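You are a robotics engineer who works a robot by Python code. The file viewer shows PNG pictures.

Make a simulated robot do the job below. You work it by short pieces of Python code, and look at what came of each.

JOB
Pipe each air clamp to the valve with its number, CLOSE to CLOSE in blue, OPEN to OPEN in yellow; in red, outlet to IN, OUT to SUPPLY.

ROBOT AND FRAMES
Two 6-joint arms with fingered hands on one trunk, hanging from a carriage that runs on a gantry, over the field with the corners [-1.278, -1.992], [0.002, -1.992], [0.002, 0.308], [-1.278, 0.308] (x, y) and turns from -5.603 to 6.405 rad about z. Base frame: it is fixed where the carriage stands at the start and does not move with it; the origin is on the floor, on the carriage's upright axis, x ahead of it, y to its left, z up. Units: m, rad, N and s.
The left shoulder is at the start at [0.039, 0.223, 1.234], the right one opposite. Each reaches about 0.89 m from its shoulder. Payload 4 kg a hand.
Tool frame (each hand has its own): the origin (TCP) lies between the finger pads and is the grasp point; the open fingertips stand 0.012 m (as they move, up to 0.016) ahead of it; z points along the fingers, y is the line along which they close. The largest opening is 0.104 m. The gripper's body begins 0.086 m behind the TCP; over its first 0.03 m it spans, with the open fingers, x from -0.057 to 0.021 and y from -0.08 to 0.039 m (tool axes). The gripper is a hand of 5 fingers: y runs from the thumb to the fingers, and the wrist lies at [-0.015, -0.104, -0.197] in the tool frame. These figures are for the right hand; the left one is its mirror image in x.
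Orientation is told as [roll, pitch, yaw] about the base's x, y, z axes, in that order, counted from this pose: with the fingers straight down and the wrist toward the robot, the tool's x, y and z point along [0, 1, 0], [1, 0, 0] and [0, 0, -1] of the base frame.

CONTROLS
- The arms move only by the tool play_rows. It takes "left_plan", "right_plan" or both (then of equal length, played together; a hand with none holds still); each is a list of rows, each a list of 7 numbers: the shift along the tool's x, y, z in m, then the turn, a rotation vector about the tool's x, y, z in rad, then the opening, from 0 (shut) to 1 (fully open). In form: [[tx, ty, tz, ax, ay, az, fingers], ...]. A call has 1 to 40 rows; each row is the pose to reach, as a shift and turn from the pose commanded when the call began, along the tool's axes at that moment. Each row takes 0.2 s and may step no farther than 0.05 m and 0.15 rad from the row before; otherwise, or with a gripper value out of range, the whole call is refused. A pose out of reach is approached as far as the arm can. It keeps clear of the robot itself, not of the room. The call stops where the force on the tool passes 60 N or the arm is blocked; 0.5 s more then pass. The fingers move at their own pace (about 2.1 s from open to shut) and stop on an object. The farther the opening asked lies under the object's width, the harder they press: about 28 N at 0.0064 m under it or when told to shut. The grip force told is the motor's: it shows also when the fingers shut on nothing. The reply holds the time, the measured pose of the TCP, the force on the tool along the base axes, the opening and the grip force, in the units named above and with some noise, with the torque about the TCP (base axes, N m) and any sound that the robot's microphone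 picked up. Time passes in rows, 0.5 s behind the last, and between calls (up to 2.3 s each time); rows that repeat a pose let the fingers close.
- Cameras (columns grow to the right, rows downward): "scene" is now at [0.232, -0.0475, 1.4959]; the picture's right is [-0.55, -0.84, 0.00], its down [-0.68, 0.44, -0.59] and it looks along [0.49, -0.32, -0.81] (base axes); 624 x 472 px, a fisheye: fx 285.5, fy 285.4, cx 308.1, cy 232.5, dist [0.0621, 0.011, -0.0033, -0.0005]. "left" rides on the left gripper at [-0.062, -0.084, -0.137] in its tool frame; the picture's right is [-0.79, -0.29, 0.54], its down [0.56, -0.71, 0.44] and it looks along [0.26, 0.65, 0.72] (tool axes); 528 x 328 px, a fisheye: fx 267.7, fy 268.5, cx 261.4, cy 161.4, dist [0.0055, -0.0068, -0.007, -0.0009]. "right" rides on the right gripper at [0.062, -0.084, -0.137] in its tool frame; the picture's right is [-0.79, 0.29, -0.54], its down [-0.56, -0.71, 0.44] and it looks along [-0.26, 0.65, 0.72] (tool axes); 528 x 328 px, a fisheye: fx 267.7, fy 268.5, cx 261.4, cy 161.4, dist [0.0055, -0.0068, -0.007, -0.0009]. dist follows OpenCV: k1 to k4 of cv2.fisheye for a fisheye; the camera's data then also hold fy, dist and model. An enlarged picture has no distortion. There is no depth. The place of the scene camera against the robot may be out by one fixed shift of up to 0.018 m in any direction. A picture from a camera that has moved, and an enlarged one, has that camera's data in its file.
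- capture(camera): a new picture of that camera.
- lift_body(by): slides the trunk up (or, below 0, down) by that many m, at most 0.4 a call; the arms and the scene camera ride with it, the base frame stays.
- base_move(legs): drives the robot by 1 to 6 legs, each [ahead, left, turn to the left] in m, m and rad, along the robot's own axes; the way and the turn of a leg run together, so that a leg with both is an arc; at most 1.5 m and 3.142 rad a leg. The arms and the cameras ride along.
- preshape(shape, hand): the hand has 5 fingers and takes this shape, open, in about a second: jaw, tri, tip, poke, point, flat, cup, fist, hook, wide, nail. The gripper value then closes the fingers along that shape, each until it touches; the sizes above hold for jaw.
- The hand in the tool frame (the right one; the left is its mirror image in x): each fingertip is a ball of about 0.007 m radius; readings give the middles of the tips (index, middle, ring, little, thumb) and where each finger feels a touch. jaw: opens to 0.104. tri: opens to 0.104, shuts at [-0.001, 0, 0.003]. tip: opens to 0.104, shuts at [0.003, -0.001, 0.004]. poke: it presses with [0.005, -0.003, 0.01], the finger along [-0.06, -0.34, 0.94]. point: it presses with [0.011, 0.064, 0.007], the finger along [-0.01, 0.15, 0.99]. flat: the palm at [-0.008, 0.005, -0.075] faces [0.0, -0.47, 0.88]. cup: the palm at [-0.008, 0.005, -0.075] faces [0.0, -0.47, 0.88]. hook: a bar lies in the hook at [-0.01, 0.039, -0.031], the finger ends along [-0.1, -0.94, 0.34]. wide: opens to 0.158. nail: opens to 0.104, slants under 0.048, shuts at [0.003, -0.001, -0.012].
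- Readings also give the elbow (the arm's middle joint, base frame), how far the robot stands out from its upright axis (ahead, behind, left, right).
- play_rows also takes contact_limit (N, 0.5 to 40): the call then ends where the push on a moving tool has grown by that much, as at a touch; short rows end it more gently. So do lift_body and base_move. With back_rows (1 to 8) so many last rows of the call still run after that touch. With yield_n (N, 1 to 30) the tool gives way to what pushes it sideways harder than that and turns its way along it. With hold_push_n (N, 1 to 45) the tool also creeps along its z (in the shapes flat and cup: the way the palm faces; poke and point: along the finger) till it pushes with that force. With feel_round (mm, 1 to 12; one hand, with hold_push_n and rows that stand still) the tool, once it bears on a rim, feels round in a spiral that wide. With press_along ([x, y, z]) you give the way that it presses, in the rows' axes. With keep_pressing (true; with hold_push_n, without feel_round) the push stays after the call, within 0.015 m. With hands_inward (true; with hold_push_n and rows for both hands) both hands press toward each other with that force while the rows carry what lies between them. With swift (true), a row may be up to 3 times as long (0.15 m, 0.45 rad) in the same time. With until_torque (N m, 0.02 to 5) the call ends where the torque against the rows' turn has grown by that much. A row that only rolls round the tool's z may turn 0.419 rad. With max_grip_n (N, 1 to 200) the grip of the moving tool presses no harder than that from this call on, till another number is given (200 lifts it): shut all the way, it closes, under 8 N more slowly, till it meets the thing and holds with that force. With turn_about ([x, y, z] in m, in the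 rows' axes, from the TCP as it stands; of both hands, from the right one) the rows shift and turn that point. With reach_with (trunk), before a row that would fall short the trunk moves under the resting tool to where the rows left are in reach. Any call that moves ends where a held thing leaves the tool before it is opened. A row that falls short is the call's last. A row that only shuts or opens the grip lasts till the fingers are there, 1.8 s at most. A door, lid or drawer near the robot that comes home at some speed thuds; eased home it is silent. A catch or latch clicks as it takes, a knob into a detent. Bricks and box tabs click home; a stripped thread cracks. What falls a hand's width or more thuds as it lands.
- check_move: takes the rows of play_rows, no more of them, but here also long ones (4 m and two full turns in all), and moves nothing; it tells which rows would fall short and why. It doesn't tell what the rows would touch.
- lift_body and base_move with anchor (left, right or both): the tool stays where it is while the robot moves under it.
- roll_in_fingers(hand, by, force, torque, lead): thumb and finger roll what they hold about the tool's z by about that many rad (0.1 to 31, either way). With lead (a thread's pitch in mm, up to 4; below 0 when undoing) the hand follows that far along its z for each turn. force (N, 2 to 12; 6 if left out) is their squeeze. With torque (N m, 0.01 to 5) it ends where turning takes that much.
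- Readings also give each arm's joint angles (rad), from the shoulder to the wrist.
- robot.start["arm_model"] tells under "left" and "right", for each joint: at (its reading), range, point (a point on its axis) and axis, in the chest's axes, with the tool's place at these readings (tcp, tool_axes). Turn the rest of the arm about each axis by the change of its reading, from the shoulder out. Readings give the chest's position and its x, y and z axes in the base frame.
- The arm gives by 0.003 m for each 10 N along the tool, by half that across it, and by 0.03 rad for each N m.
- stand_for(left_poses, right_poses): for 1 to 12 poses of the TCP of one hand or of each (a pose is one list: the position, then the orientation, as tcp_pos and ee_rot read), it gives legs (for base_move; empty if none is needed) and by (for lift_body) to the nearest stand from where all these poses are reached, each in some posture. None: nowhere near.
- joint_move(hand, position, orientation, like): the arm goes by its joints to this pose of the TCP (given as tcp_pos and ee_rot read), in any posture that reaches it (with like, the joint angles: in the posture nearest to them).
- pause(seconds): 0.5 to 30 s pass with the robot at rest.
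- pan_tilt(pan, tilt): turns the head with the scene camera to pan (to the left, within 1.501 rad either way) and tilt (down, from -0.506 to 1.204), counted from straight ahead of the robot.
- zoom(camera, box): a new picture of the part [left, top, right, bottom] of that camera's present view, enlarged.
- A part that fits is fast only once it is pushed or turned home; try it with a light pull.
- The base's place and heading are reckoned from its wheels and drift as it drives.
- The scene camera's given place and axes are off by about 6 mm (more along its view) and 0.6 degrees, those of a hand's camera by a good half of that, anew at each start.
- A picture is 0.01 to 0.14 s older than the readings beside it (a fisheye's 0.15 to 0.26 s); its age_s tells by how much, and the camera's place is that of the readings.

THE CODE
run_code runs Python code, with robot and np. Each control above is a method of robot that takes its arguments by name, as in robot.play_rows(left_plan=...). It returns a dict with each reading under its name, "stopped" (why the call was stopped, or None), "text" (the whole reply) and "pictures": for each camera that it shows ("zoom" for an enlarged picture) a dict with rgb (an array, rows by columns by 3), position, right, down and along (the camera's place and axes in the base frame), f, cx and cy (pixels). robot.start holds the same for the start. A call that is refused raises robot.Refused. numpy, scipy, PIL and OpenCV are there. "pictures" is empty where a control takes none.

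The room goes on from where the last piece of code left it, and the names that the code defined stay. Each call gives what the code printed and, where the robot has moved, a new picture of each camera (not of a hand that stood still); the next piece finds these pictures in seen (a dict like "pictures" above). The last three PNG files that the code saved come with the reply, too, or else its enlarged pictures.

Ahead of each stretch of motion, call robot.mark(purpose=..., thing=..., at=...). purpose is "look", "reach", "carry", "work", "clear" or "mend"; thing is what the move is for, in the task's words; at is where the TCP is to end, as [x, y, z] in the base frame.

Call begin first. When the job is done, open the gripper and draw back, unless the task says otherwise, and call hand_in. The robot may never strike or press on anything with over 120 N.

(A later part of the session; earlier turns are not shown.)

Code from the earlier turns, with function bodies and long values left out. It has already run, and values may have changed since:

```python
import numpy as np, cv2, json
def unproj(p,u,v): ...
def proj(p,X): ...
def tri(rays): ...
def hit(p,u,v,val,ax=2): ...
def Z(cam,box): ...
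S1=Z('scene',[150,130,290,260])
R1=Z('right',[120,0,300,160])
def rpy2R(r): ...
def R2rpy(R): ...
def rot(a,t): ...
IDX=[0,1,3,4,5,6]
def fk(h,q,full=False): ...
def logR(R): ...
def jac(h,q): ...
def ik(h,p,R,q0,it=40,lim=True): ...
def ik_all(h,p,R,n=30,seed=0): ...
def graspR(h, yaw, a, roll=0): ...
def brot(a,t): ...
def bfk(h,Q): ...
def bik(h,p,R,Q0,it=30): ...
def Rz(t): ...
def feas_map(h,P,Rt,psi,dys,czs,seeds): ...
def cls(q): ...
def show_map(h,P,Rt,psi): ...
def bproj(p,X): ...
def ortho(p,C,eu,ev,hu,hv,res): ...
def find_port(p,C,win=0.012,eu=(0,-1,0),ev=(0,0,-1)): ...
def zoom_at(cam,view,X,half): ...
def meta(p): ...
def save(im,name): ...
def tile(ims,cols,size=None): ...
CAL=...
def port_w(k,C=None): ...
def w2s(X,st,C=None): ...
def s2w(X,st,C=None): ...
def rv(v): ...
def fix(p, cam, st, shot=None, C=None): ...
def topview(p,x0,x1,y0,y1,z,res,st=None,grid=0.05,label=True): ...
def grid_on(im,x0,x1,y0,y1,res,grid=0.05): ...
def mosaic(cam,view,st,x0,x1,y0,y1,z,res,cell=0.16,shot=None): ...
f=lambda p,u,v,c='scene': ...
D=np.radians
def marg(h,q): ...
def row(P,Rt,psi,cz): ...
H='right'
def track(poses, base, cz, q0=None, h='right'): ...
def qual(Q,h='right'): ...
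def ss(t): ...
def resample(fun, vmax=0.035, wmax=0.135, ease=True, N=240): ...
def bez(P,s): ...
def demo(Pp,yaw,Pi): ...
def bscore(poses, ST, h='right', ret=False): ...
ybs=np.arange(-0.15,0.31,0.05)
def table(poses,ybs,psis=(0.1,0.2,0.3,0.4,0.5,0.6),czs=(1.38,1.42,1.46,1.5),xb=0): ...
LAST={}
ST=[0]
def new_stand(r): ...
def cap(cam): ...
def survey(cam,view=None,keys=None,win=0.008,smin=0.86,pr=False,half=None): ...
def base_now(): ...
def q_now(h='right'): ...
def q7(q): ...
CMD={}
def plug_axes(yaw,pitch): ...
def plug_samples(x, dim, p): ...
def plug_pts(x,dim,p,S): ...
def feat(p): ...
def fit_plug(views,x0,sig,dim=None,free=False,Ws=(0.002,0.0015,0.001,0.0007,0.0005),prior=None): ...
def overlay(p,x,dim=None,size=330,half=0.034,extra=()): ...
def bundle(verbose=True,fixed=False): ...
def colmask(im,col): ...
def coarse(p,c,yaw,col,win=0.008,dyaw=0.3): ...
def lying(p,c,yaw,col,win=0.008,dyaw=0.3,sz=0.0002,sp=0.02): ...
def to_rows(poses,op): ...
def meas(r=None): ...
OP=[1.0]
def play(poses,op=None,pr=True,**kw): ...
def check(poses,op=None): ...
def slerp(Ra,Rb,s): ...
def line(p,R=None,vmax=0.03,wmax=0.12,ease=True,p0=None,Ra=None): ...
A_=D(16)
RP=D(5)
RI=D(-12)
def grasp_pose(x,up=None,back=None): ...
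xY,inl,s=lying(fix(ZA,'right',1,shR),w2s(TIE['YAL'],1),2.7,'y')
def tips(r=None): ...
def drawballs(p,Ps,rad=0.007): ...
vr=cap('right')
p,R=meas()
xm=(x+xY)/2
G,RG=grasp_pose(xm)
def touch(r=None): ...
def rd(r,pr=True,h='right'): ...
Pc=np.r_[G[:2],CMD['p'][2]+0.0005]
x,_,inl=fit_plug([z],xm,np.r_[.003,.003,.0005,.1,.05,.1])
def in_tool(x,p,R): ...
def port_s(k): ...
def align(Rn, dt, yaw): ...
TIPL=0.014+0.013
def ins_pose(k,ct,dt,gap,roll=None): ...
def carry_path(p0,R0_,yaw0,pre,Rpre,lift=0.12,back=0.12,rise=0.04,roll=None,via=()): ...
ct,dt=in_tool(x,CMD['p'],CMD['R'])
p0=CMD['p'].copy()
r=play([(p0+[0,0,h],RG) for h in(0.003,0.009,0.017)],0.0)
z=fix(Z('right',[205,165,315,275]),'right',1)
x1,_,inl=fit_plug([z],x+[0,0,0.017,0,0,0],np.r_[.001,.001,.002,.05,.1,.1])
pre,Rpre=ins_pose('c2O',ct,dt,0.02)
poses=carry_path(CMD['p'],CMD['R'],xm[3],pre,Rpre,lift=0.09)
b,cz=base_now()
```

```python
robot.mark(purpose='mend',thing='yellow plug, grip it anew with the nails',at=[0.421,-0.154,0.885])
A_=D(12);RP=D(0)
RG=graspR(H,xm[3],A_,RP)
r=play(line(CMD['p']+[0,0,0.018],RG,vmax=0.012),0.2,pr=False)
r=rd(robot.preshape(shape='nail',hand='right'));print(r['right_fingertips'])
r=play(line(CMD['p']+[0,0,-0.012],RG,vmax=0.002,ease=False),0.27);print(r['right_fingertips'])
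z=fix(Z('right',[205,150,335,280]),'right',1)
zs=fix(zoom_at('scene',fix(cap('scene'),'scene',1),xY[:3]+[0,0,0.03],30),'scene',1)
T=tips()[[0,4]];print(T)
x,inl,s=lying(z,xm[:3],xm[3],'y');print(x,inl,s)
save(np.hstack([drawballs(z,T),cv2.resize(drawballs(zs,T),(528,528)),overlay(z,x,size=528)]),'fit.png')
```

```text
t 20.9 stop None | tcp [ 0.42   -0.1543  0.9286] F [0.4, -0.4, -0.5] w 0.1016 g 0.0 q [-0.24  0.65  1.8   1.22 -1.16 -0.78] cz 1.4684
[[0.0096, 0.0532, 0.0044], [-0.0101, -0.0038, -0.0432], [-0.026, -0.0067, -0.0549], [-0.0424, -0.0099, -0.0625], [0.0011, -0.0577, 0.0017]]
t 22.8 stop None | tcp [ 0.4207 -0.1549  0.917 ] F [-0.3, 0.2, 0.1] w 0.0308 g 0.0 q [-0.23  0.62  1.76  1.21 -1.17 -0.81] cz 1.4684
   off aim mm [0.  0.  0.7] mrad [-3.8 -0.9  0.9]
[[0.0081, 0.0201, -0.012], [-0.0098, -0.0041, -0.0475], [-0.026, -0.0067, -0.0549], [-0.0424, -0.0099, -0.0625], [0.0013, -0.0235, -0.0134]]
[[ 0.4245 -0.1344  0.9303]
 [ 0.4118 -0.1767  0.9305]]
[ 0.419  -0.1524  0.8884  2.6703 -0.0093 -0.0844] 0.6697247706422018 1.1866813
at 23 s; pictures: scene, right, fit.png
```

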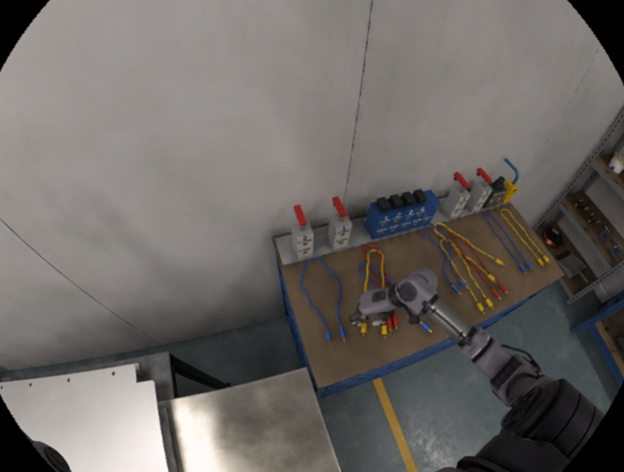

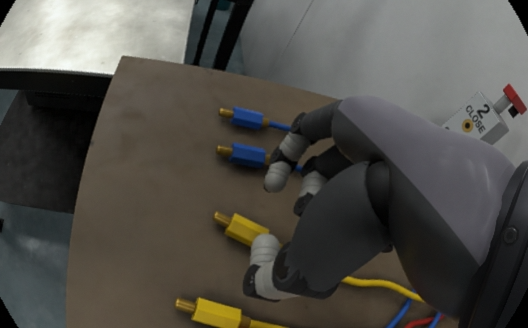

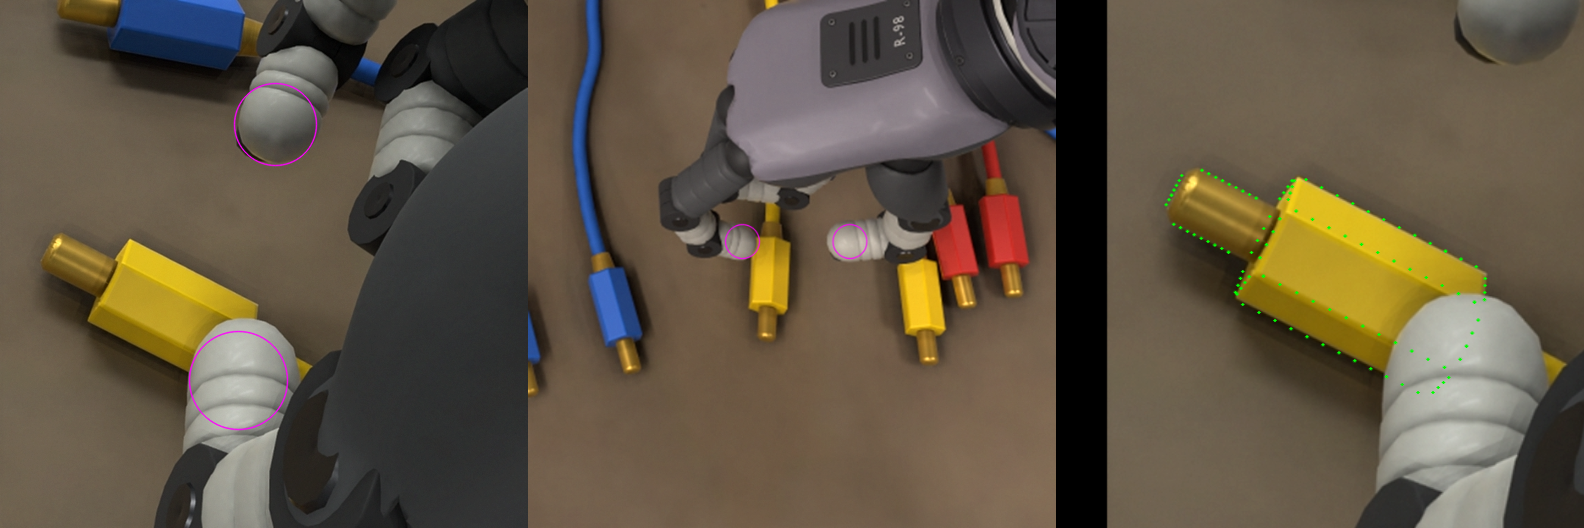

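```python
SK=D(-5);PIN=np.array([0.004,-0.0012,-0.0125]);BACK=0.002
def grasp_pose(x,up=0.0,back=None,pin=None):
    d=plug_axes(x[3],0)[0];R=graspR(H,x[3]+SK,A_,RP)
    return x[:3]-d*(BACK if back is None else back)+[0,0,up]-R@(PIN if pin is None else pin),R
xm=x.copy();G,RG=grasp_pose(xm);print(G)
poses=line(G+[0,0,0.006],RG,vmax=0.005,ease=False)+[(G+[0,0,0.006-0.001*i],RG) for i in range(1,10)]
r=play(poses,0.2,contact_limit=2.5);touch();print(tips()[[0,4]])
z=fix(Z('right',[215,160,325,270]),'right',1)
zs=fix(zoom_at('scene',fix(cap('scene'),'scene',1),xY[:3]+[0,0,0.0],30),'scene',1)
T=tips()[[0,4]]
save(np.hstack([drawballs(z,T),cv2.resize(drawballs(zs,T),(528,528))]),'fit.png')
```

```text
[ 0.4225 -0.153   0.8753]
t 26.7 stop stopped in row 17 (right hand): the force on the tool changed by as much as was asked; the commanded pose now lies on the row's line, as far along as the tool got | tcp [ 0.4236 -0.153   0.8748] F [-0.7, 0.0, 0.7] w 0.0203 g 0.1 q [-0.21  0.53  1.64  1.15 -1.09 -0.83] cz 1.4683
    right_touch: [-, -, -, -, [-0.0044, -0.0121, -0.006]]
   tips [[0.007, 0.0158, -0.0119], [-0.0098, -0.0041, -0.0475], [0.0009, -0.0183, -0.0132]] touch [None, None, None, None, [-0.0044, -0.0121, -0.006]]
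[[ 0.4282 -0.1373  0.8879]
 [ 0.4156 -0.1695  0.8879]]
at 27 s; pictures: scene, right, fit.png
```

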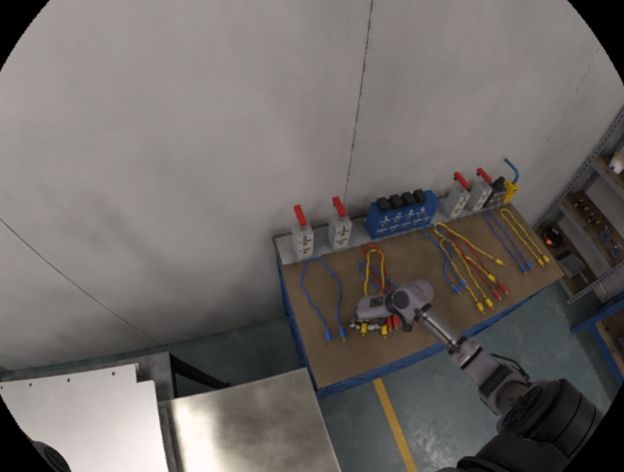

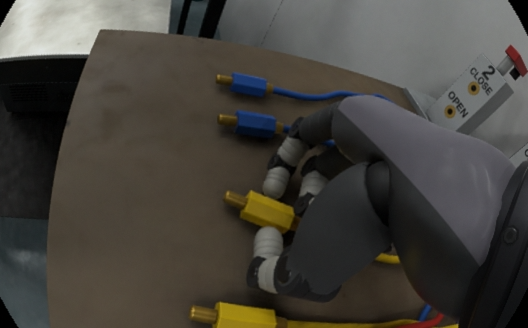

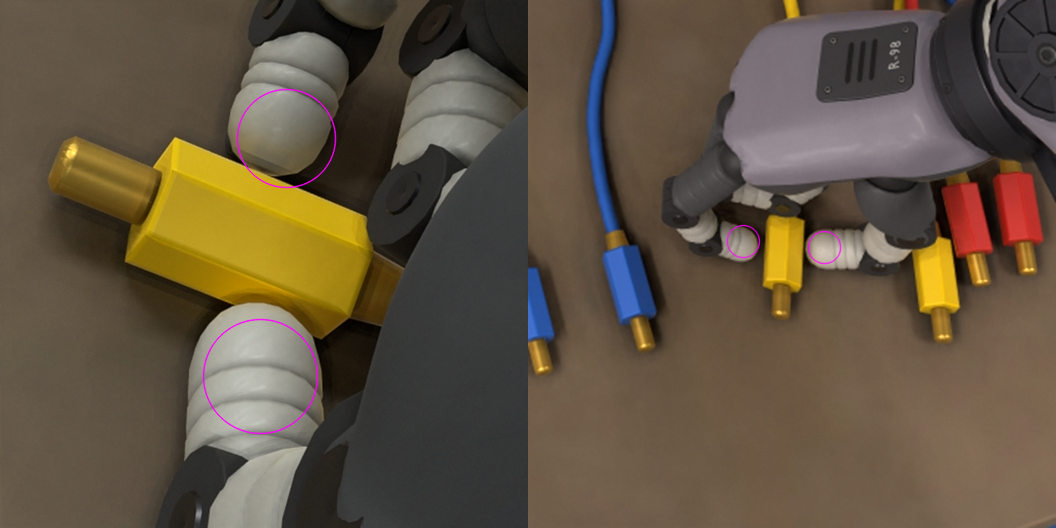

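```python
CMD['p']=np.r_[G[:2],CMD['p'][2]];CMD['R']=RG;p0=CMD['p'].copy()
r=play([(p0,RG)]*4,0.0);touch()
r=play([(p0+[0,0,h],RG) for h in(0.004,0.012,0.02,0.02,0.02)],0.0);touch()
z=fix(Z('right',[215,160,325,270]),'right',1)
x1,_,inl=fit_plug([z],xm+[0,0,0.02,0,0,0],np.r_[.002,.002,.001,.1,.1,.3],Ws=(0.003,0.002,0.0015,0.001,0.0007,0.0005));print(x1,inl,in_tool(x1,CMD['p'],CMD['R']))
zs=fix(zoom_at('scene',fix(cap('scene'),'scene',1),xY[:3]+[0,0,0.02],30),'scene',1)
save(np.hstack([overlay(z,x1,size=528),overlay(zs,x1,size=528)]),'fit.png')
```

```text
t 28.6 stop None | tcp [ 0.4235 -0.1532  0.8748] F [0.0, -0.5, 1.1] w 0.0089 g 28.0 q [-0.21  0.53  1.64  1.15 -1.09 -0.83] cz 1.4684
    left_mean force: [-0.05, -0.32, 0.17]
    right_mean force: [-0.22, -0.2, 0.5]
    right_touch: [[0.0055, 0.0062, -0.0124], -, -, -, [-0.0006, -0.0086, -0.0116]]
   off aim mm [ 1.  -0.2  0. ] mrad [0.3 0.5 4.7]
   tips [[0.007, 0.0092, -0.013], [-0.0099, -0.0032, -0.058], [-0.0021, -0.0126, -0.0146]] touch [[0.0055, 0.0062, -0.0124], None, None, None, [-0.0006, -0.0086, -0.0116]]
t 29.7 stop None | tcp [ 0.4224 -0.1514  0.8944] F [-0.1, 0.1, 0.0] w 0.009 g 28.3 q [-0.23  0.57  1.71  1.15 -1.09 -0.77] cz 1.4684
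    left_mean force: [0.02, -0.33, -0.06]
    right_mean force: [0.23, -0.41, -0.09]
    right_touch: [[0.0059, 0.0062, -0.0135], -, -, -, [-0.0001, -0.0095, -0.0139]]
   off aim mm [-0.1  1.6 -0.4] mrad [-1.4  1.5  4.7]
   tips [[0.007, 0.0092, -0.013], [-0.01, -0.0021, -0.0586], [-0.0008, -0.0131, -0.014]] touch [[0.0059, 0.0062, -0.0135], None, None, None, [-0.0001, -0.0095, -0.0139]]
[ 0.4214 -0.1517  0.9085  2.8934 -0.0161  0.2832] [0.7614678899082569] (array([ 0.0045,  0.0005, -0.013 ]), array([ 0.9279, -0.3053,  0.2137]))
at 30 s; pictures: scene, right, fit.png
```

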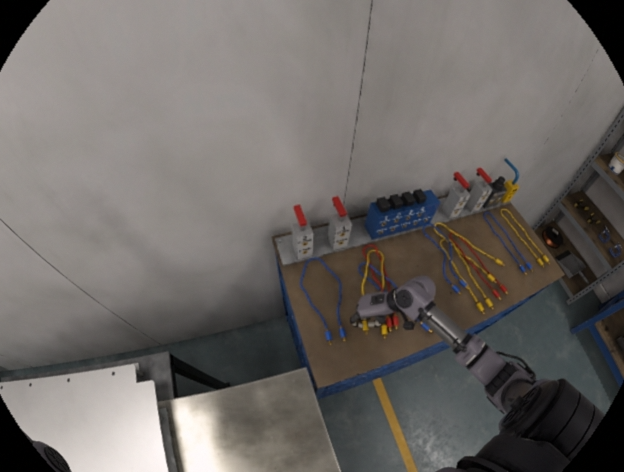

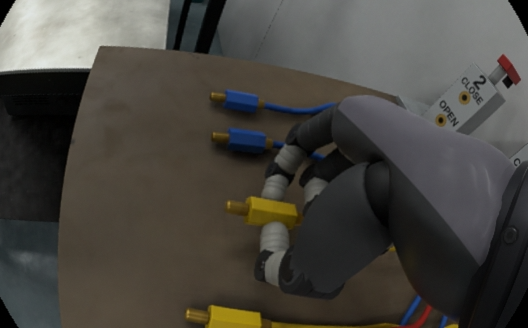

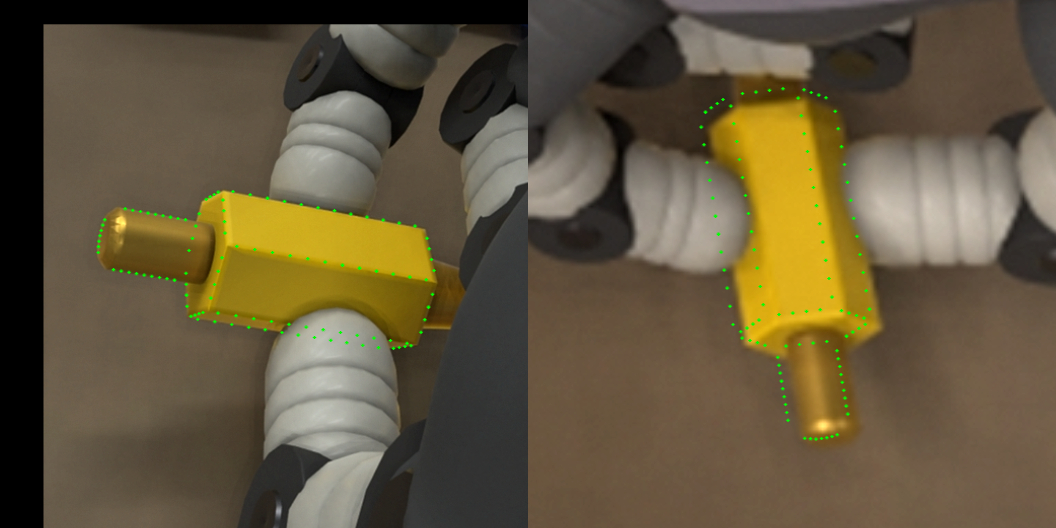

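```python
CT=[]
def logcam(r=None):
    r=r or LAST;v=r.get('pictures',{}).get('right') or cap('right');p,R=meas(r);Rc=np.c_[v['right'],v['down'],v['along']]
    CT.append((R.T@(v['position']-p),R.T@Rc));return CT[-1]
print(logcam())
print('back corner of bench',hit(fix(S1,'scene',0,0),98,460,0.880),'plate back',hit(fix(S1,'scene',0,0),113,463,0.89))
print('wall seam',tri([unproj(fix(S1,'scene',0,0),442,255)]+[unproj(fix(R1,'right',0,0),311,308)]))
def plane_of(p,a,b):
    o,d1=unproj(p,*a);_,d2=unproj(p,*b);n=np.cross(d1,d2);n/=np.linalg.norm(n);return n,n@o
n1,c1=plane_of(fix(S1,'scene',0,0),(386,0),(441,250));n2,c2=plane_of(fix(R1,'right',0,0),(500,0),(311,308))
print('seam at z=1',np.linalg.solve(np.array([n1,n2,[0,0,1]]),[c1,c2,1.0]))
ZH=fix(Z('right',[230,90,440,300]),'right',1);ZS=fix(zoom_at('scene',fix(cap('scene'),'scene',1),CMD['p']+[0.01,-0.05,0.1],48),'scene',1)
save(np.clip(ZH['rgb']*1.8,0,255),'a.png');save(np.clip(ZS['rgb']*1.5,0,255),'b.png')
```

```text
(array([ 0.0608, -0.0833, -0.1363]), array([[-0.7881, -0.5591, -0.2574],
       [ 0.2885, -0.705 ,  0.6478],
       [-0.5437,  0.4362,  0.7169]]))
back corner of bench [0.8397 0.0386 0.88  ] plate back [0.8217 0.0294 0.89  ]
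wall seam (array([ 0.867 , -0.2442,  0.8887]), [0.016318205189269568, 0.01631820518926978])
seam at z=1 [ 0.855  -0.2409  1.    ]
at 30 s; pictures: a.png, b.png
```

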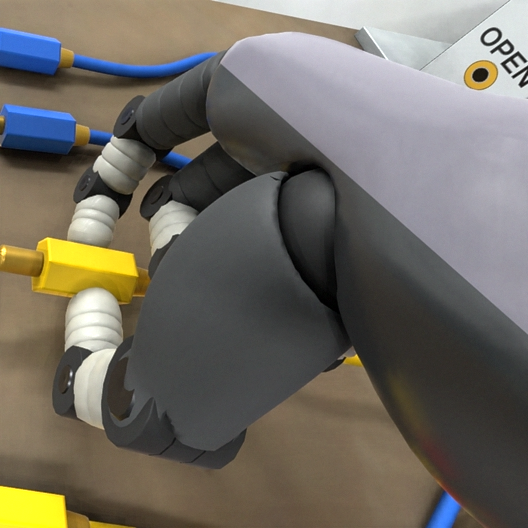

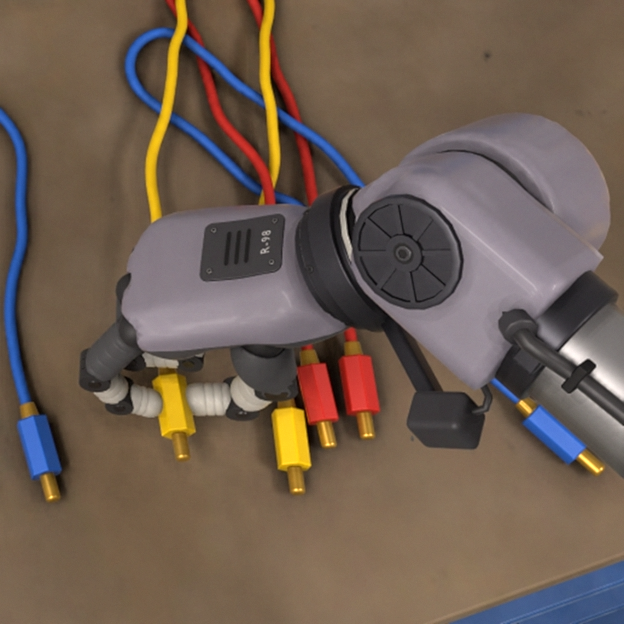

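```python
def tool_from_cam(v):
    c=np.mean([a for a,b in CT],0);U,_,V=np.linalg.svd(np.mean([b for a,b in CT],0));Rc=np.c_[v['right'],v['down'],v['along']];R=Rc@(U@V).T;U,_,V=np.linalg.svd(R);R=U@V
    return v['position']-R@c,R
CT+=[(np.array([0.0603,-0.0836,-0.1353]),CT[0][1]),(np.array([0.0616,-0.0836,-0.1354]),CT[0][1])]
pt,Rt=tool_from_cam(cap('right'));print(pt-CMD['p'])
def tl(X):return Rt.T@(X-pt)
for n,a,b_ in (('thumbIP',(68,378),(240,412)),('idxDIP',(82,184),(121,408)),('idxPIP',(127,118),(88,383))):
    X,e=tri([unproj(ZH,*a),unproj(ZS,*b_)]);print(n,tl(X),e[0])
def hit_tool(p,uv,xv):
    o,d=unproj(p,*uv);o=tl(o);d=Rt.T@d;return o+d*(xv-o[0])/d[0]
for n,a,xv in (('thumbIP',(68,378),0.008),('thumbMCP',(117,395),0.012),('idxDIP',(82,184),0.015),('idxPIP',(127,118),0.017),('midPIP',(157,197),-0.002)):print(n,[hit_tool(ZH,a,xv+e) for e in(-0.003,0,0.003)])
for uv in((410,440),(478,446),(412,397),(482,400)):
    o,d=unproj(ZS,*uv);o=tl(o);d=Rt.T@d;print('cam housing',o+d*(-0.145-o[2])/d[2])
def fit_held(views,pt,Rt,ct,dt,r=None,roll=None,wide=True):
    r=r or LAST;T=np.array(r['right_fingertips']);mid=pt+Rt@((T[0]+T[4])/2)
    c=pt+Rt@ct;d=Rt@dt;best=None
    def prior(xx):
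        dd,l,u=plug_axes(xx[3],xx[4]);e=mid-xx[:3];return np.array([e@l/0.0008,e@u/0.002])
    for ro in([0,0.35,0.7] if roll is None else [roll]):
        x,_,inl=fit_plug(views,np.r_[c,np.arctan2(d[1],d[0]),np.arcsin(d[2]),ro],np.r_[.004,.004,.004,.2,.2,.5],Ws=(0.003,0.002,0.0015,0.001,0.0007,0.0005) if wide else (0.0015,0.001,0.0007,0.0005),prior=prior)
        if best is None or sum(inl)>sum(best[1]):best=(x,inl)
    return best
ct,dt=in_tool(x1,pt,Rt)
x2,inl=fit_held([z],pt,Rt,ct,dt);ct,dt=in_tool(x2,pt,Rt);print(x2,inl,ct,dt)
def carry_path(p0,R0_,pre,Rpre,lift=0.10,back=0.12,rise=0.04,via=(),vmax=0.035):
    return swing(p0,R0_,pre,Rpre,[p0+[0,0,lift],*via,pre+[-back,0,rise]],0.06,0.02,vmax)
def hyaw(R):
    a=np.arctan2(-R[1,1],-R[0,1])-np.pi/2   # heading of the tool's x, from its y axis
    return (a+D(70))%(2*np.pi)-D(70)
def swing(p0,Ra,p1,Rb,ctrl,s0=0.05,s1=0.03,vmax=0.035):
    y0,y1=hyaw(Ra),hyaw(Rb);Ea,Eb=Rz(-y0)@Ra,Rz(-y1)@Rb
    def f(s):
        t=ss((s-s0)/(1-s0-s1));return bez([p0,*ctrl,p1],s),Rz(y0+(y1-y0)*t)@slerp(Ea,Eb,t)
    return resample(f,vmax,0.135)
pre,Rpre=ins_pose('c2O',ct,dt,0.035);poses=carry_path(CMD['p'],CMD['R'],pre,Rpre,lift=0.07)
b,cz=base_now();full=poses+[ins_pose('c2O',ct,dt,-0.013)];Q=track(full,b,cz,q_now());print(np.degrees([hyaw(CMD['R']),hyaw(Rpre)]),len(poses),qual(Q),Q[-1],check(poses))
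pe,Re=full[-1];print('cam at the end',pe+Re@[0.062,-0.084,-0.137],'wrist',pe+Re@[-0.015,-0.104,-0.197])
```

```text
[0.0002 0.0017 0.0002]
thumbIP [ 0.0023 -0.0344 -0.0194] 0.00028134175689278803
idxDIP [ 0.016   0.024  -0.0171] 6.5527452391259185e-06
idxPIP [ 0.0168  0.0434 -0.0337] 0.0004082794803574806
thumbIP [array([ 0.005 , -0.0366, -0.025 ]), array([ 0.008 , -0.0388, -0.0305]), array([ 0.011 , -0.0411, -0.036 ])]
thumbMCP [array([ 0.009 , -0.046 , -0.0525]), array([ 0.012 , -0.0479, -0.0569]), array([ 0.015 , -0.0498, -0.0614])]
idxDIP [array([ 0.012 ,  0.0326, -0.0074]), array([ 0.015 ,  0.0262, -0.0146]), array([ 0.018 ,  0.0197, -0.0218])]
idxPIP [array([ 0.014 ,  0.0496, -0.0289]), array([ 0.017 ,  0.0419, -0.0351]), array([ 0.02  ,  0.0342, -0.0414])]
midPIP [array([-0.005 ,  0.0276, -0.0288]), array([-0.002 ,  0.0229, -0.0333]), array([ 0.001 ,  0.0182, -0.0379])]
cam housing [ 0.0744 -0.0806 -0.145 ]
cam housing [ 0.0691 -0.1084 -0.145 ]
cam housing [ 0.0539 -0.0817 -0.145 ]
cam housing [ 0.0467 -0.111  -0.145 ]
[ 0.4212 -0.1518  0.9088  2.8976 -0.0077  0.287 ] [0.7889908256880734] [ 0.0039 -0.0012 -0.0132] [ 0.9297 -0.3048  0.2067]
Traceback (most recent call last):
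  File "code32", line 37, in <module>
    b,cz=base_now();full=poses+[ins_pose('c2O',ct,dt,-0.013)];Q=track(full,b,cz,q_now());print(np.degrees([hyaw(CMD['R']),hyaw(Rpre)]),len(poses),qual(Q),Q[-1],check(poses))
                                                                                                                                                          ~^^^^
TypeError: 'NoneType' object is not subscriptable
at 30 s; pictures: none, as the robot has not moved
```

```python
print(np.degrees([hyaw(CMD['R']),hyaw(Rpre)]),len(poses),qual(track(poses,b,cz,q_now())))
for ro in (-25,-12,0,10):
    RI=D(ro);pre,Rpre=ins_pose('c2O',ct,dt,0.035);poses=carry_path(CMD['p'],CMD['R'],pre,Rpre,lift=0.07)
    full=poses+[ins_pose('c2O',ct,dt,g) for g in (0.01,-0.013)];Q=track(full,b,cz,q_now());pe,Re=full[-1]
    print(ro,qual(Q),None if Q is None else Q[-1],'cam',pe+Re@[0.062,-0.084,-0.137],'wrist',pe+Re@[-0.015,-0.104,-0.197])
RI=D(-12);pre,Rpre=ins_pose('c2O',ct,dt,0.035);poses=carry_path(CMD['p'],CMD['R'],pre,Rpre,lift=0.07)
full=poses+[ins_pose('c2O',ct,dt,g) for g in (0.01,-0.013)]
table(full,np.arange(0,0.31,0.04),psis=(0.2,0.28,0.36,0.44),czs=(1.40,1.43,1.47))
```

```text
[147.9987 -17.9612] 25 (np.float64(0.27), 0.28)
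-25 (-9, 9) None cam [ 0.7515 -0.0441  1.0758] wrist [ 0.6735 -0.0205  1.1332]
-12 (-9, 9) None cam [ 0.7514 -0.0104  1.0705] wrist [0.6734 0.0255 1.121 ]
0 (-9, 9) None cam [0.7513 0.0189 1.0589] wrist [0.6733 0.0645 1.1009]
10 (-9, 9) None cam [0.7512 0.041  1.0448] wrist [0.6732 0.0932 1.0781]
yb [0.   0.04 0.08 0.12 0.16 0.2  0.24 0.28] cz (1.4, 1.43, 1.47)
0.20  . . . . 0 4 5 4 |  . . . . . . . . |  . . . . . . . .
0.28  . . 3 4 4 . . . |  . . . . 3 5 5 2 |  . . . . . . . .
0.36  . 4 3 3 . . . . |  . . 5 5 5 . . . |  . . . . . . . .
0.44  3 2 2 . . . . . |  . 4 4 4 . . . . |  . . . 6 6 . . .
at 30 s; pictures: none, as the robot has not moved
```

```python
RI=D(-5);pre,Rpre=ins_pose('c2O',ct,dt,0.035);poses=carry_path(CMD['p'],CMD['R'],pre,Rpre,lift=0.07)
print(qual(track(poses,b,cz,q_now())));print(check(poses+[ins_pose('c2O',ct,dt,g) for g in (0.01,-0.013)]))
robot.mark(purpose='carry',thing='yellow plug to clamp 2 OPEN',at=ins_pose('c2O',ct,dt,-0.013)[0].tolist())
r=play(poses,0.0);touch();logcam()
```

```text
(-9, 9)
right hand would fall short: row 25, 26, 27 (row 25: the arm is stretched; short by 0.007 m and 0.0 rad; the last pose is in reach with the trunk moved by -0.1 m; with reach_with the robot looks for a place from which the rows are in reach)
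right fingertips at the last pose, as now bent (base frame): [[0.697, -0.06, 0.925], [0.676, -0.044, 0.968], [0.659, -0.038, 0.97], [0.644, -0.03, 0.973], [0.696, -0.037, 0.926]]
t 35.4 stop None | tcp [ 0.6404 -0.05    0.9145] F [0.8, 0.0, -0.5] w 0.0082 g 27.6 q [ 0.9  -0.11  0.07 -0.63 -1.3   2.6 ] cz 1.4716
    right_touch: [[0.0057, 0.0075, -0.0133], -, -, -, [0.0024, -0.0069, -0.0136]]
    right hand out of reach, approached as far as the arm can: row 25 (row 25: joint 3 at its end (1 is at the shoulder); short by 0.008 m and 0.0 rad)
   off aim mm [-8.1  0.6  2.9] mrad [ 0.7 -2.7  3.7]
   tips [[0.0069, 0.0101, -0.012], [-0.01, -0.0021, -0.0586], [0.0003, -0.012, -0.0152]] touch [[0.0057, 0.0075, -0.0133], None, None, None, [0.0024, -0.0069, -0.0136]]
at 36 s; pictures: scene, right
```

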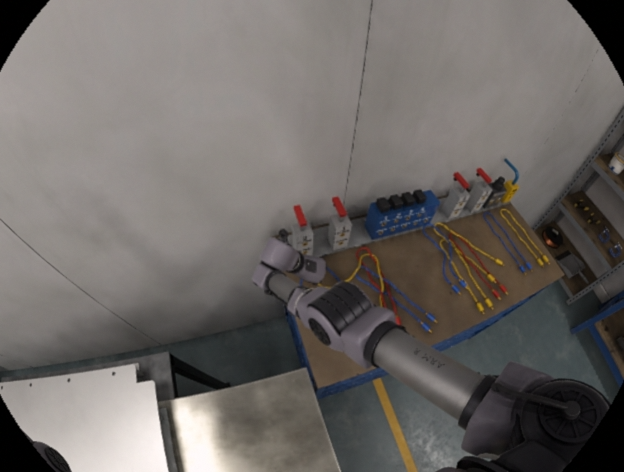

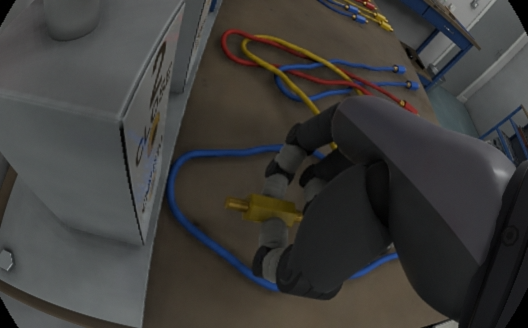

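```python
import re
def cmd_probe():
    t=robot.check_move(right_plan=[[0,0,0,0,0,0,OP[0]]])['text'];T=np.array(json.loads(t[t.index('[['):t.index(']]')+2]));Lc=np.array(LAST['right_fingertips'])
    return (T-Lc@CMD['R'].T).mean(0)
print('commanded',cmd_probe(),'mine',CMD['p'])
r=rd(robot.lift_body(by=-0.06,anchor='right'));logcam()
print('commanded',cmd_probe(),'mine',CMD['p'],r['robot x, y, heading'])
vr=cap('right');vf=fix(vr,'right',1);pt,Rt=tool_from_cam(vr);print(pt,logR(Rt@CMD['R'].T))
zp=fix(zoom_at('right',vf,port_s('c2O')[0]+[0,0,0.025],45),'right',1)
im=np.clip(zp['rgb']*1.6,0,255).astype(np.uint8)
for k in('c2O','c2C'):
    X=port_s(k)[0]
    for rr in(0.0045,0.009):
        for a in np.arange(0,6.28,0.3):
            q=bproj(zp,X+rr*np.array([0,np.cos(a),np.sin(a)]));cv2.circle(im,(int(q[0]),int(q[1])),1,(0,255,0),-1)
z=fix(Z('right',[215,160,325,270]),'right',1)
x2,inl=fit_held([z],pt,Rt,ct,dt);print(x2,inl,in_tool(x2,pt,Rt))
save(np.hstack([im,overlay(z,x2,size=528)]),'fit.png')
```

```text
commanded [ 0.6409 -0.0496  0.9141] mine [ 0.6485 -0.0506  0.9116]
t 39.0 stop None | tcp [ 0.6414 -0.0492  0.9141] F [-0.5, 0.3, -0.4] w 0.0092 g 28.6 q [ 0.92 -0.11  0.04 -0.63 -1.29  2.61] cz 1.4681
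    right_touch: [[0.0066, 0.0064, -0.0128], -, -, -, [0.002, -0.0076, -0.014]]
    right hand out of reach, approached as far as the arm can: row 1
commanded [ 0.6413 -0.0484  0.9129] mine [ 0.6485 -0.0506  0.9116] [-0.0041, 0.0777, 0.282]
[ 0.6424 -0.0486  0.9141] [-0.0006 -0.003   0.0008]
[ 0.645  -0.0502  0.928  -0.0193  0.054   0.3207] [0.6788990825688074] (array([ 0.0057, -0.0004, -0.013 ]), array([ 0.9452, -0.2869,  0.1559]))
at 40 s; pictures: scene, fit.png
```

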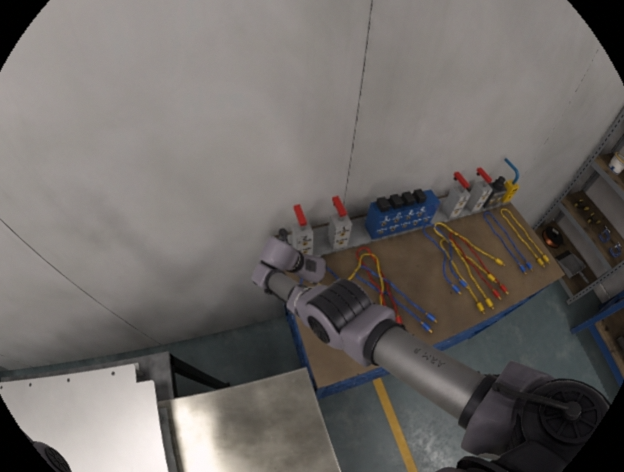

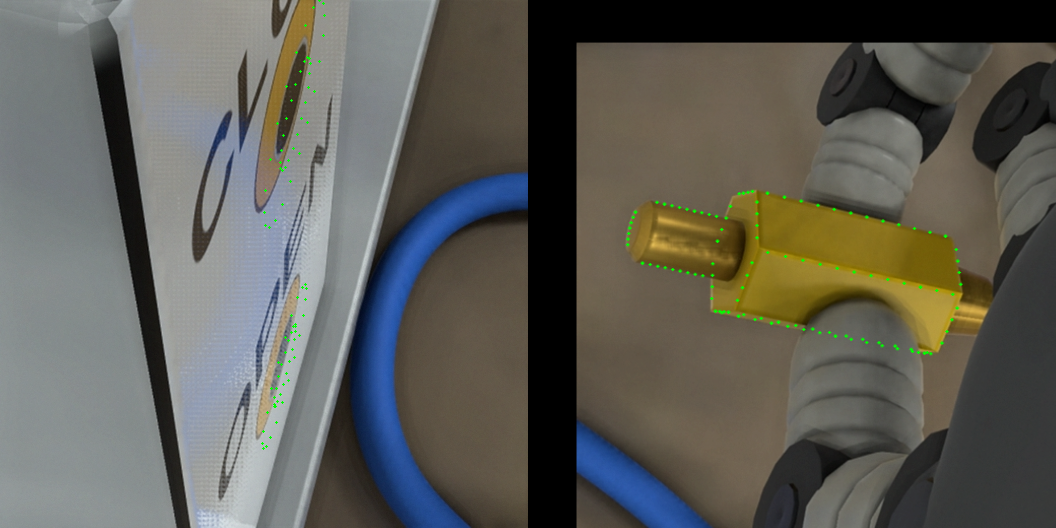

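```python
def pinchR(yaw,a,roll,k=D(17)):return graspR(H,yaw,a,roll)@Rz(k)
PT=np.array([0.003,-0.001,0.004]);PN=np.array([0.003,-0.002,-0.0135])
def demo2(Pp,yaw,Pi,a,pin,ri=D(-15)):
    Ra,Rb=pinchR(yaw,a,0),pinchR(0,a,ri);p0=np.array(Pp)-Ra@pin;p1=np.array(Pi)-Rb@pin
    return [(p0,Ra)]+carry_path(p0,Ra,p1-[0.045,0,0],Rb,lift=0.08)[::2]+[(p1,Rb)]
for a,pin in((D(30),PT),(D(19),PN)):
    print('lean',np.degrees(a))
    kw=dict(psis=(0.2,0.3,0.4,0.5),czs=(1.38,1.41,1.44,1.47))
    table(demo2([0.39,-0.213,0.8885],D(161),[0.693,-0.386,0.925],a,pin),ybs,**kw)
    table(demo2([0.335,-0.575,0.8885],D(180),[0.693,-0.436,0.925],a,pin),ybs-0.35,**kw)
    table(demo2([0.428,-0.085,0.8885],D(180),[0.693,-0.386,0.975],a,pin),ybs,**kw)
CMD['p']=cmd_probe();ct,dt=in_tool(x2,pt,Rt)
for cz_ in(1.43,1.41,1.39,1.37):
    Q=track([ins_pose('c2O',ct,dt,g) for g in(0.04,0.02,0,-0.013)],b,cz_);print(cz_,qual(Q),None if Q is None else Q[[0,-1]])
```

```text
lean 29.999999999999996
yb [-0.15 -0.1  -0.05  0.    0.05  0.1   0.15  0.2   0.25  0.3 ] cz (1.38, 1.41, 1.44, 1.47)
0.20  4 5 7 8 6 . . . . . |  6 6 8 9 9 8 4 . . . |  7 8 9 9 9 8 . . . . |  7 9 9 9 8 . . . . .
0.30  5 5 6 . . . . . . . |  7 7 8 8 . . . . . . |  9 9 9 9 8 . . . . . |  9 9 9 9 9 8 . . . .
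0.40  4 5 . . . . . . . . |  6 6 5 . . . . . . . |  8 8 9 5 . . . . . . |  9 9 9 8 . . 1 . . .
0.50  4 . . . . . . . . . |  5 5 . . . . . . . . |  7 8 3 . . . . . . . |  8 8 6 . . . . . . .
yb [-0.5  -0.45 -0.4  -0.35 -0.3  -0.25 -0.2  -0.15 -0.1  -0.05] cz (1.38, 1.41, 1.44, 1.47)
0.20  . . . 1 3 6 0 . . . |  . . . 1 3 6 8 6 . . |  . . 0 2 4 6 8 8 7 5 |  . . . 2 4 6 8 7 6 .
0.30  . . 1 3 5 . . . . . |  . . 1 3 6 4 . . . . |  . . 1 4 6 8 7 . . . |  . . 2 4 6 8 9 8 . .
0.40  . 0 3 . . . . . . . |  . 1 3 5 . . . . . . |  . 1 3 6 7 . . . . . |  . 2 4 6 8 7 . . . .
0.50  0 2 . . . . . . . . |  1 3 4 . . . . . . . |  1 3 5 6 . . . . . . |  2 3 5 7 5 . . . . .
yb [-0.15 -0.1  -0.05  0.    0.05  0.1   0.15  0.2   0.25  0.3 ] cz (1.38, 1.41, 1.44, 1.47)
0.20  1 2 1 1 1 2 . . . . |  2 3 3 2 2 3 3 2 . . |  2 4 4 4 4 4 4 . . . |  2 4 6 5 5 5 4 . . .
0.30  3 2 2 2 . . . . . . |  4 4 3 4 4 . . . . . |  4 5 5 5 5 5 . . . . |  4 6 6 6 6 7 7 . . .
0.40  2 3 4 . . . . . . . |  4 4 5 . . . . . . . |  6 6 6 7 . . . . . . |  6 7 7 8 8 . . . . .
0.50  2 4 . . . . . . . . |  4 5 . . . . . . . . |  5 7 5 . . . . . . . |  7 8 6 5 . . . . . .
lean 19.0
yb [-0.15 -0.1  -0.05  0.    0.05  0.1   0.15  0.2   0.25  0.3 ] cz (1.38, 1.41, 1.44, 1.47)
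0.20  5 5 5 6 7 3 . . . . |  6 7 7 8 5 . . . . . |  6 8 7 3 . . . . . . |  . . . . . . . . . .
0.30  4 4 5 6 . . . . . . |  6 6 7 8 6 . . . . . |  7 8 8 9 5 . . . . . |  8 9 8 3 . . . . . .
0.40  3 4 5 . . . . . . . |  5 5 7 3 . . . . . . |  7 7 8 8 4 . . . . . |  8 9 9 9 4 . . . . .
0.50  3 4 . . . . . . . . |  4 6 2 . . . . . . . |  6 7 7 . . . . . . . |  8 9 8 5 . . . . . .
yb [-0.5  -0.45 -0.4  -0.35 -0.3  -0.25 -0.2  -0.15 -0.1  -0.05] cz (1.38, 1.41, 1.44, 1.47)
0.20  . . . 1 4 5 . . . . |  . . . 2 4 6 7 6 . . |  . . . . . 6 8 8 7 3 |  . . . . . . . . . .
0.30  . . 1 4 4 . . . . . |  . . 1 4 6 6 . . . . |  . . . 4 6 8 7 . . . |  . . . . 4 8 9 8 7 .
0.40  . 1 3 3 . . . . . . |  . 1 4 5 . . . . . . |  . . 4 6 7 . . . . . |  . . . 6 8 7 . . . 1
0.50  0 3 3 . . . . . . . |  1 3 4 2 . . . . . . |  . 4 6 6 . . . . . . |  . . 6 7 5 . . . . .
yb [-0.15 -0.1  -0.05  0.    0.05  0.1   0.15  0.2   0.25  0.3 ] cz (1.38, 1.41, 1.44, 1.47)
0.20  0 2 3 3 4 5 2 . . . |  1 3 5 5 5 6 . . . . |  1 3 5 6 7 . . . . . |  1 3 6 8 . . . . . .
0.30  1 2 2 3 5 . . . . . |  2 3 4 5 7 6 . . . . |  3 5 6 7 8 8 . . . . |  3 5 7 8 9 . . . . .
0.40  0 1 2 3 . . . . . . |  2 3 4 6 . . . . . . |  4 4 6 7 9 . . . . . |  5 6 7 9 9 8 . . . .
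0.50  0 2 . . . . . . . . |  2 3 6 . . . . . . . |  3 5 7 5 . . . . . . |  5 6 8 9 5 . . . . .
1.43 (-9, 9) None
1.41 (-9, 9) None
1.39 (-9, 9) None
1.37 (-9, 9) None
at 42 s; pictures: scene
```

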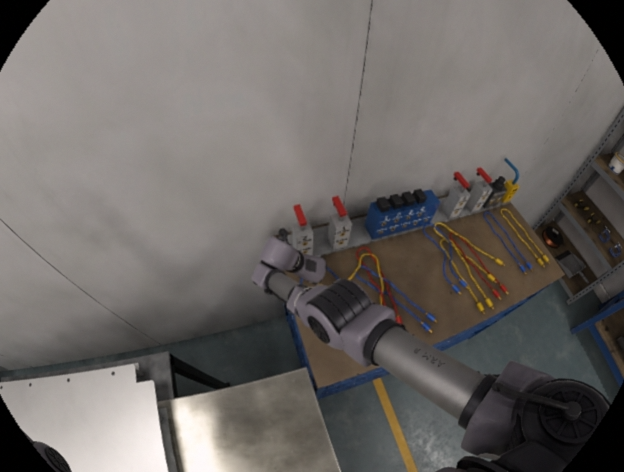

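```python
for ro in(-5,-15):
    RI=D(ro);full=[ins_pose('c2O',ct,dt,g) for g in(0.04,0.02,0,-0.013)];pe,Re=full[-1];print('cam',pe+Re@[0.062,-0.084,-0.137])
    table(full,np.arange(0.04,0.29,0.04),psis=(0.28,0.36,0.44,0.52),czs=(1.38,1.41,1.44,1.47),xb=-0.003)
print(robot.stand_for(right_poses=[np.r_[p,R2rpy(R)].tolist() for p,R in full]))
```

```text
cam [0.7555 0.0084 1.062 ]
yb [0.04 0.08 0.12 0.16 0.2  0.24 0.28] cz (1.38, 1.41, 1.44, 1.47)
0.28  . . 3 5 5 5 6 |  . . . . 2 4 3 |  . . . . . . . |  . . . . . . .
0.36  . 4 4 4 4 4 5 |  . . 5 5 5 6 6 |  . . . . 2 3 3 |  . . . . . . .
0.44  3 2 2 2 3 3 4 |  2 4 4 4 4 5 5 |  . . 5 6 6 7 7 |  . . . . . 0 .
0.52  1 1 1 1 2 2 3 |  3 3 3 3 3 4 5 |  3 5 5 5 5 6 6 |  . . 4 7 7 8 7
cam [ 0.7555 -0.0162  1.0702]
yb [0.04 0.08 0.12 0.16 0.2  0.24 0.28] cz (1.38, 1.41, 1.44, 1.47)
0.28  . 4 4 4 4 5 5 |  . . 3 6 6 6 6 |  . . . . . . . |  . . . . . . .
0.36  4 3 3 3 3 3 4 |  3 5 5 5 5 5 6 |  . . 4 7 7 7 6 |  . . . . . . .
0.44  2 2 2 2 2 3 3 |  4 4 4 4 4 5 5 |  4 6 6 6 6 6 7 |  . . 4 6 7 6 4
0.52  1 1 1 1 2 2 3 |  3 3 3 3 3 4 5 |  5 5 5 5 5 6 7 |  4 7 7 7 7 8 9
{'stopped': None, 'text': 'legs: [[0.0138, 0.0299, 0.0], [0.0, 0.0, 0.262]]\nby: -0.3', 'legs': [[0.0138, 0.0299, 0.0], [0.0, 0.0, 0.262]], 'by': -0.3, 'pictures': {}}
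at 45 s; pictures: scene
```

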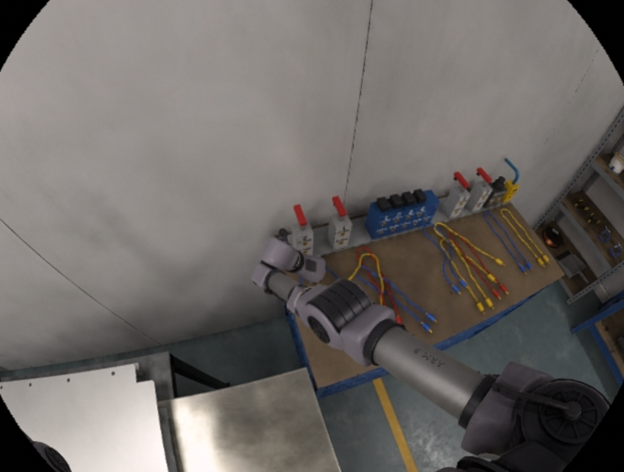

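```python
def go(poses,op=None,pr=True,**kw):
    t=check(poses,op)
    if not t.startswith('every row is in reach'):
        print('NOT PLAYED:',t);raise RuntimeError('check failed')
    return play(poses,op,pr,**kw)
RI=D(-12);pre,Rpre=ins_pose('c2O',ct,dt,0.047)
r=go(line(pre,Rpre,vmax=0.006,wmax=0.06),0.0)
r=rd(robot.lift_body(by=-0.10,anchor='right'));print(cmd_probe()-CMD['p'])
full=[ins_pose('c2O',ct,dt,g) for g in(0.03,0.01,-0.013)];print(check(full))
```

```text
t 48.8 stop None | tcp [ 0.6347 -0.049   0.9124] F [0.3, 0.6, 0.1] w 0.0086 g 28.4 q [ 0.74 -0.08  0.47 -0.48 -1.45  2.37] cz 1.4678
    right_touch: [[0.0048, 0.0064, -0.013], -, -, -, [0.001, -0.0074, -0.0143]]
   off aim mm [ 0.4 -1.3  0.4] mrad [-1.   4.   1.4]
t 51.1 stop None | tcp [ 0.6344 -0.0487  0.9126] F [-0.1, 0.0, -0.1] w 0.0087 g 28.2 q [ 0.66 -0.09  0.94 -0.5  -1.8   2.18] cz 1.3686
    right_touch: [[0.0059, 0.0071, -0.0116], -, -, -, [0.0029, -0.0079, -0.0139]]
[ 0.0005 -0.0004 -0.0001]
every row is in reach
right fingertips at the last pose, as now bent (base frame): [[0.697, -0.062, 0.923], [0.677, -0.051, 0.969], [0.66, -0.046, 0.974], [0.645, -0.039, 0.978], [0.698, -0.04, 0.929]]
at 51 s; pictures: scene, right, left
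```

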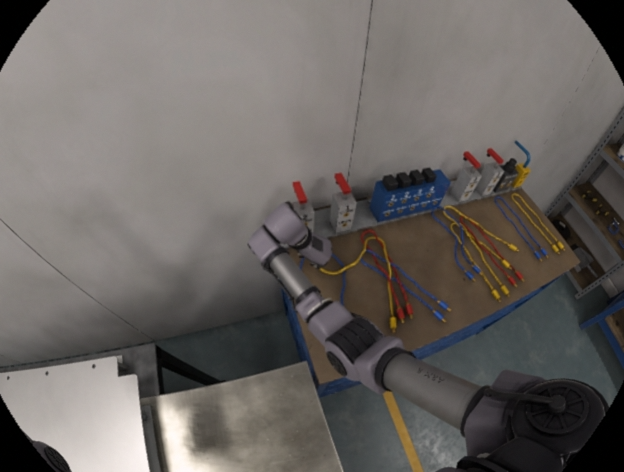

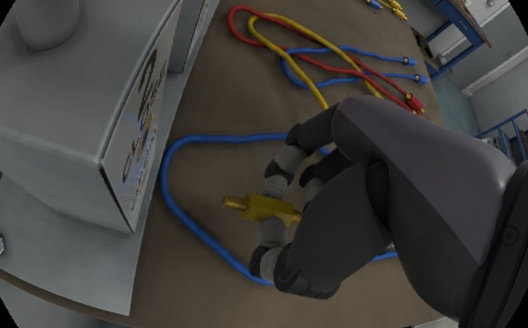

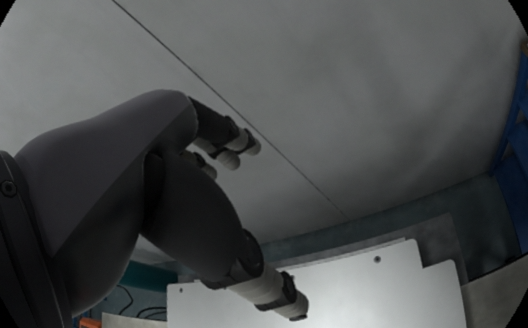

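```python
def ring_overlay(zp,ks,size=400):
    im=np.clip(zp['rgb']*1.6,0,255).astype(np.uint8)
    for k in ks:
        X=port_s(k)[0]
        for rr in(0.0045,):
            for a in np.arange(0,6.28,0.3):
                q=bproj(zp,X+rr*np.array([0,np.cos(a),np.sin(a)]));cv2.circle(im,(int(q[0]),int(q[1])),1,(0,255,0),-1)
    return cv2.resize(im,(size,size),interpolation=cv2.INTER_AREA)
logcam();vr=cap('right');vf=fix(vr,'right',1);pt,Rt=tool_from_cam(vr);print(pt-CMD['p'],logR(Rt@CMD['R'].T))
zr=zoom_at('right',vf,port_s('c2O')[0]+[0,0,0.025],45);zp=fix(zr,'right',1)
for k in('c2O','c2C'):
    X=port_s(k)[0];Xm,s,rad,im,c=find_port(zp,X,0.012);print(k,Xm-X,s,rad,proj(zp,Xm)-proj(zp,X))
z=fix(Z('right',[215,160,325,270]),'right',1)
x2,inl=fit_held([z],pt,Rt,ct,dt);print(x2,inl,in_tool(x2,pt,Rt))
save(np.hstack([ring_overlay(zp,('c2O','c2C'),528),overlay(z,x2,size=528)]),'fit.png')
```

```text
[0.     0.0002 0.0001] [-0.0005  0.0036  0.0015]
c2O [ 0.     -0.003  -0.0097] 0.8774870038032532 0.00473669581034281 [ 8.7279 -0.0741]
c2C [ 0.     -0.0035 -0.0068] 0.8986815810203552 0.004655425000562126 [14.6301 -1.4295]
[ 0.6378 -0.0497  0.9244  0.0532 -0.0299  0.2566] [0.7956989247311828] (array([ 0.0052, -0.0012, -0.0119]), array([ 0.9259, -0.3272,  0.1888]))
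at 54 s; pictures: fit.png
```

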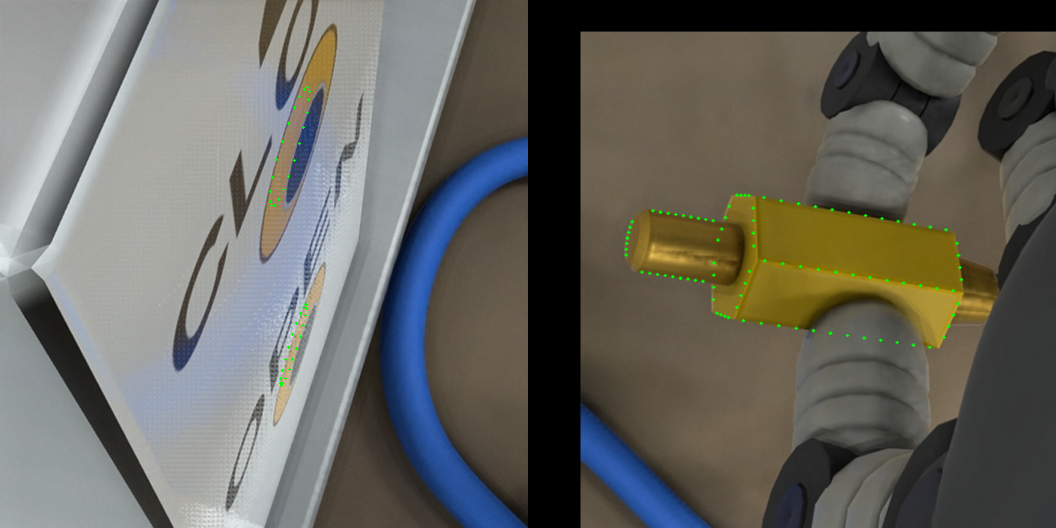

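```python
ct,dt=in_tool(x2,pt,Rt);dt=dt*0.6+0.4*np.array([0.9375,-0.296,0.181]);dt/=np.linalg.norm(dt);tip_t=in_tool(x2,pt,Rt)[0]+TIPL*in_tool(x2,pt,Rt)[1];ct=tip_t-TIPL*dt
robot.mark(purpose='work',thing='push the yellow plug into clamp 2 OPEN',at=ins_pose('c2O',ct,dt,-0.013)[0].tolist())
p1,R1_=ins_pose('c2O',ct,dt,0.005)
poses=line(p1,R1_,vmax=0.005,ease=False)+[ins_pose('c2O',ct,dt,g) for g in np.arange(0.0035,-0.0151,-0.0015)]
r=go(poses,0.0,contact_limit=4)
def gap_of(k,ct,dt,pose=None):
    p,R=pose or meas();X,yw=port_s(k);e=Rz(-yw)@(p+R@(ct+TIPL*dt)-X);return np.round(e*1000,1)
print('tip rel port mm',gap_of('c2O',ct,dt));logcam()
z=fix(Z('right',[195,150,315,270]),'right',1);save(np.clip(z['rgb']*1.7,0,255),'fit.png')
```

```text
t 57.9 stop stopped in row 15 (right hand): the force on the tool changed by as much as was asked; the commanded pose now lies on the row's line, as far along as the tool got | tcp [ 0.6819 -0.0505  0.9122] F [-3.0, -0.1, 0.1] w 0.0093 g 28.0 q [ 0.86 -0.07  0.59 -0.47 -1.64  2.3 ] cz 1.3686
    right_touch: [[0.0065, 0.0058, -0.0122], -, -, -, [0.0013, -0.0078, -0.0138]]
tip rel port mm [ 0.2 -1.4 -0.7]
at 58 s; pictures: scene, right, fit.png
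```

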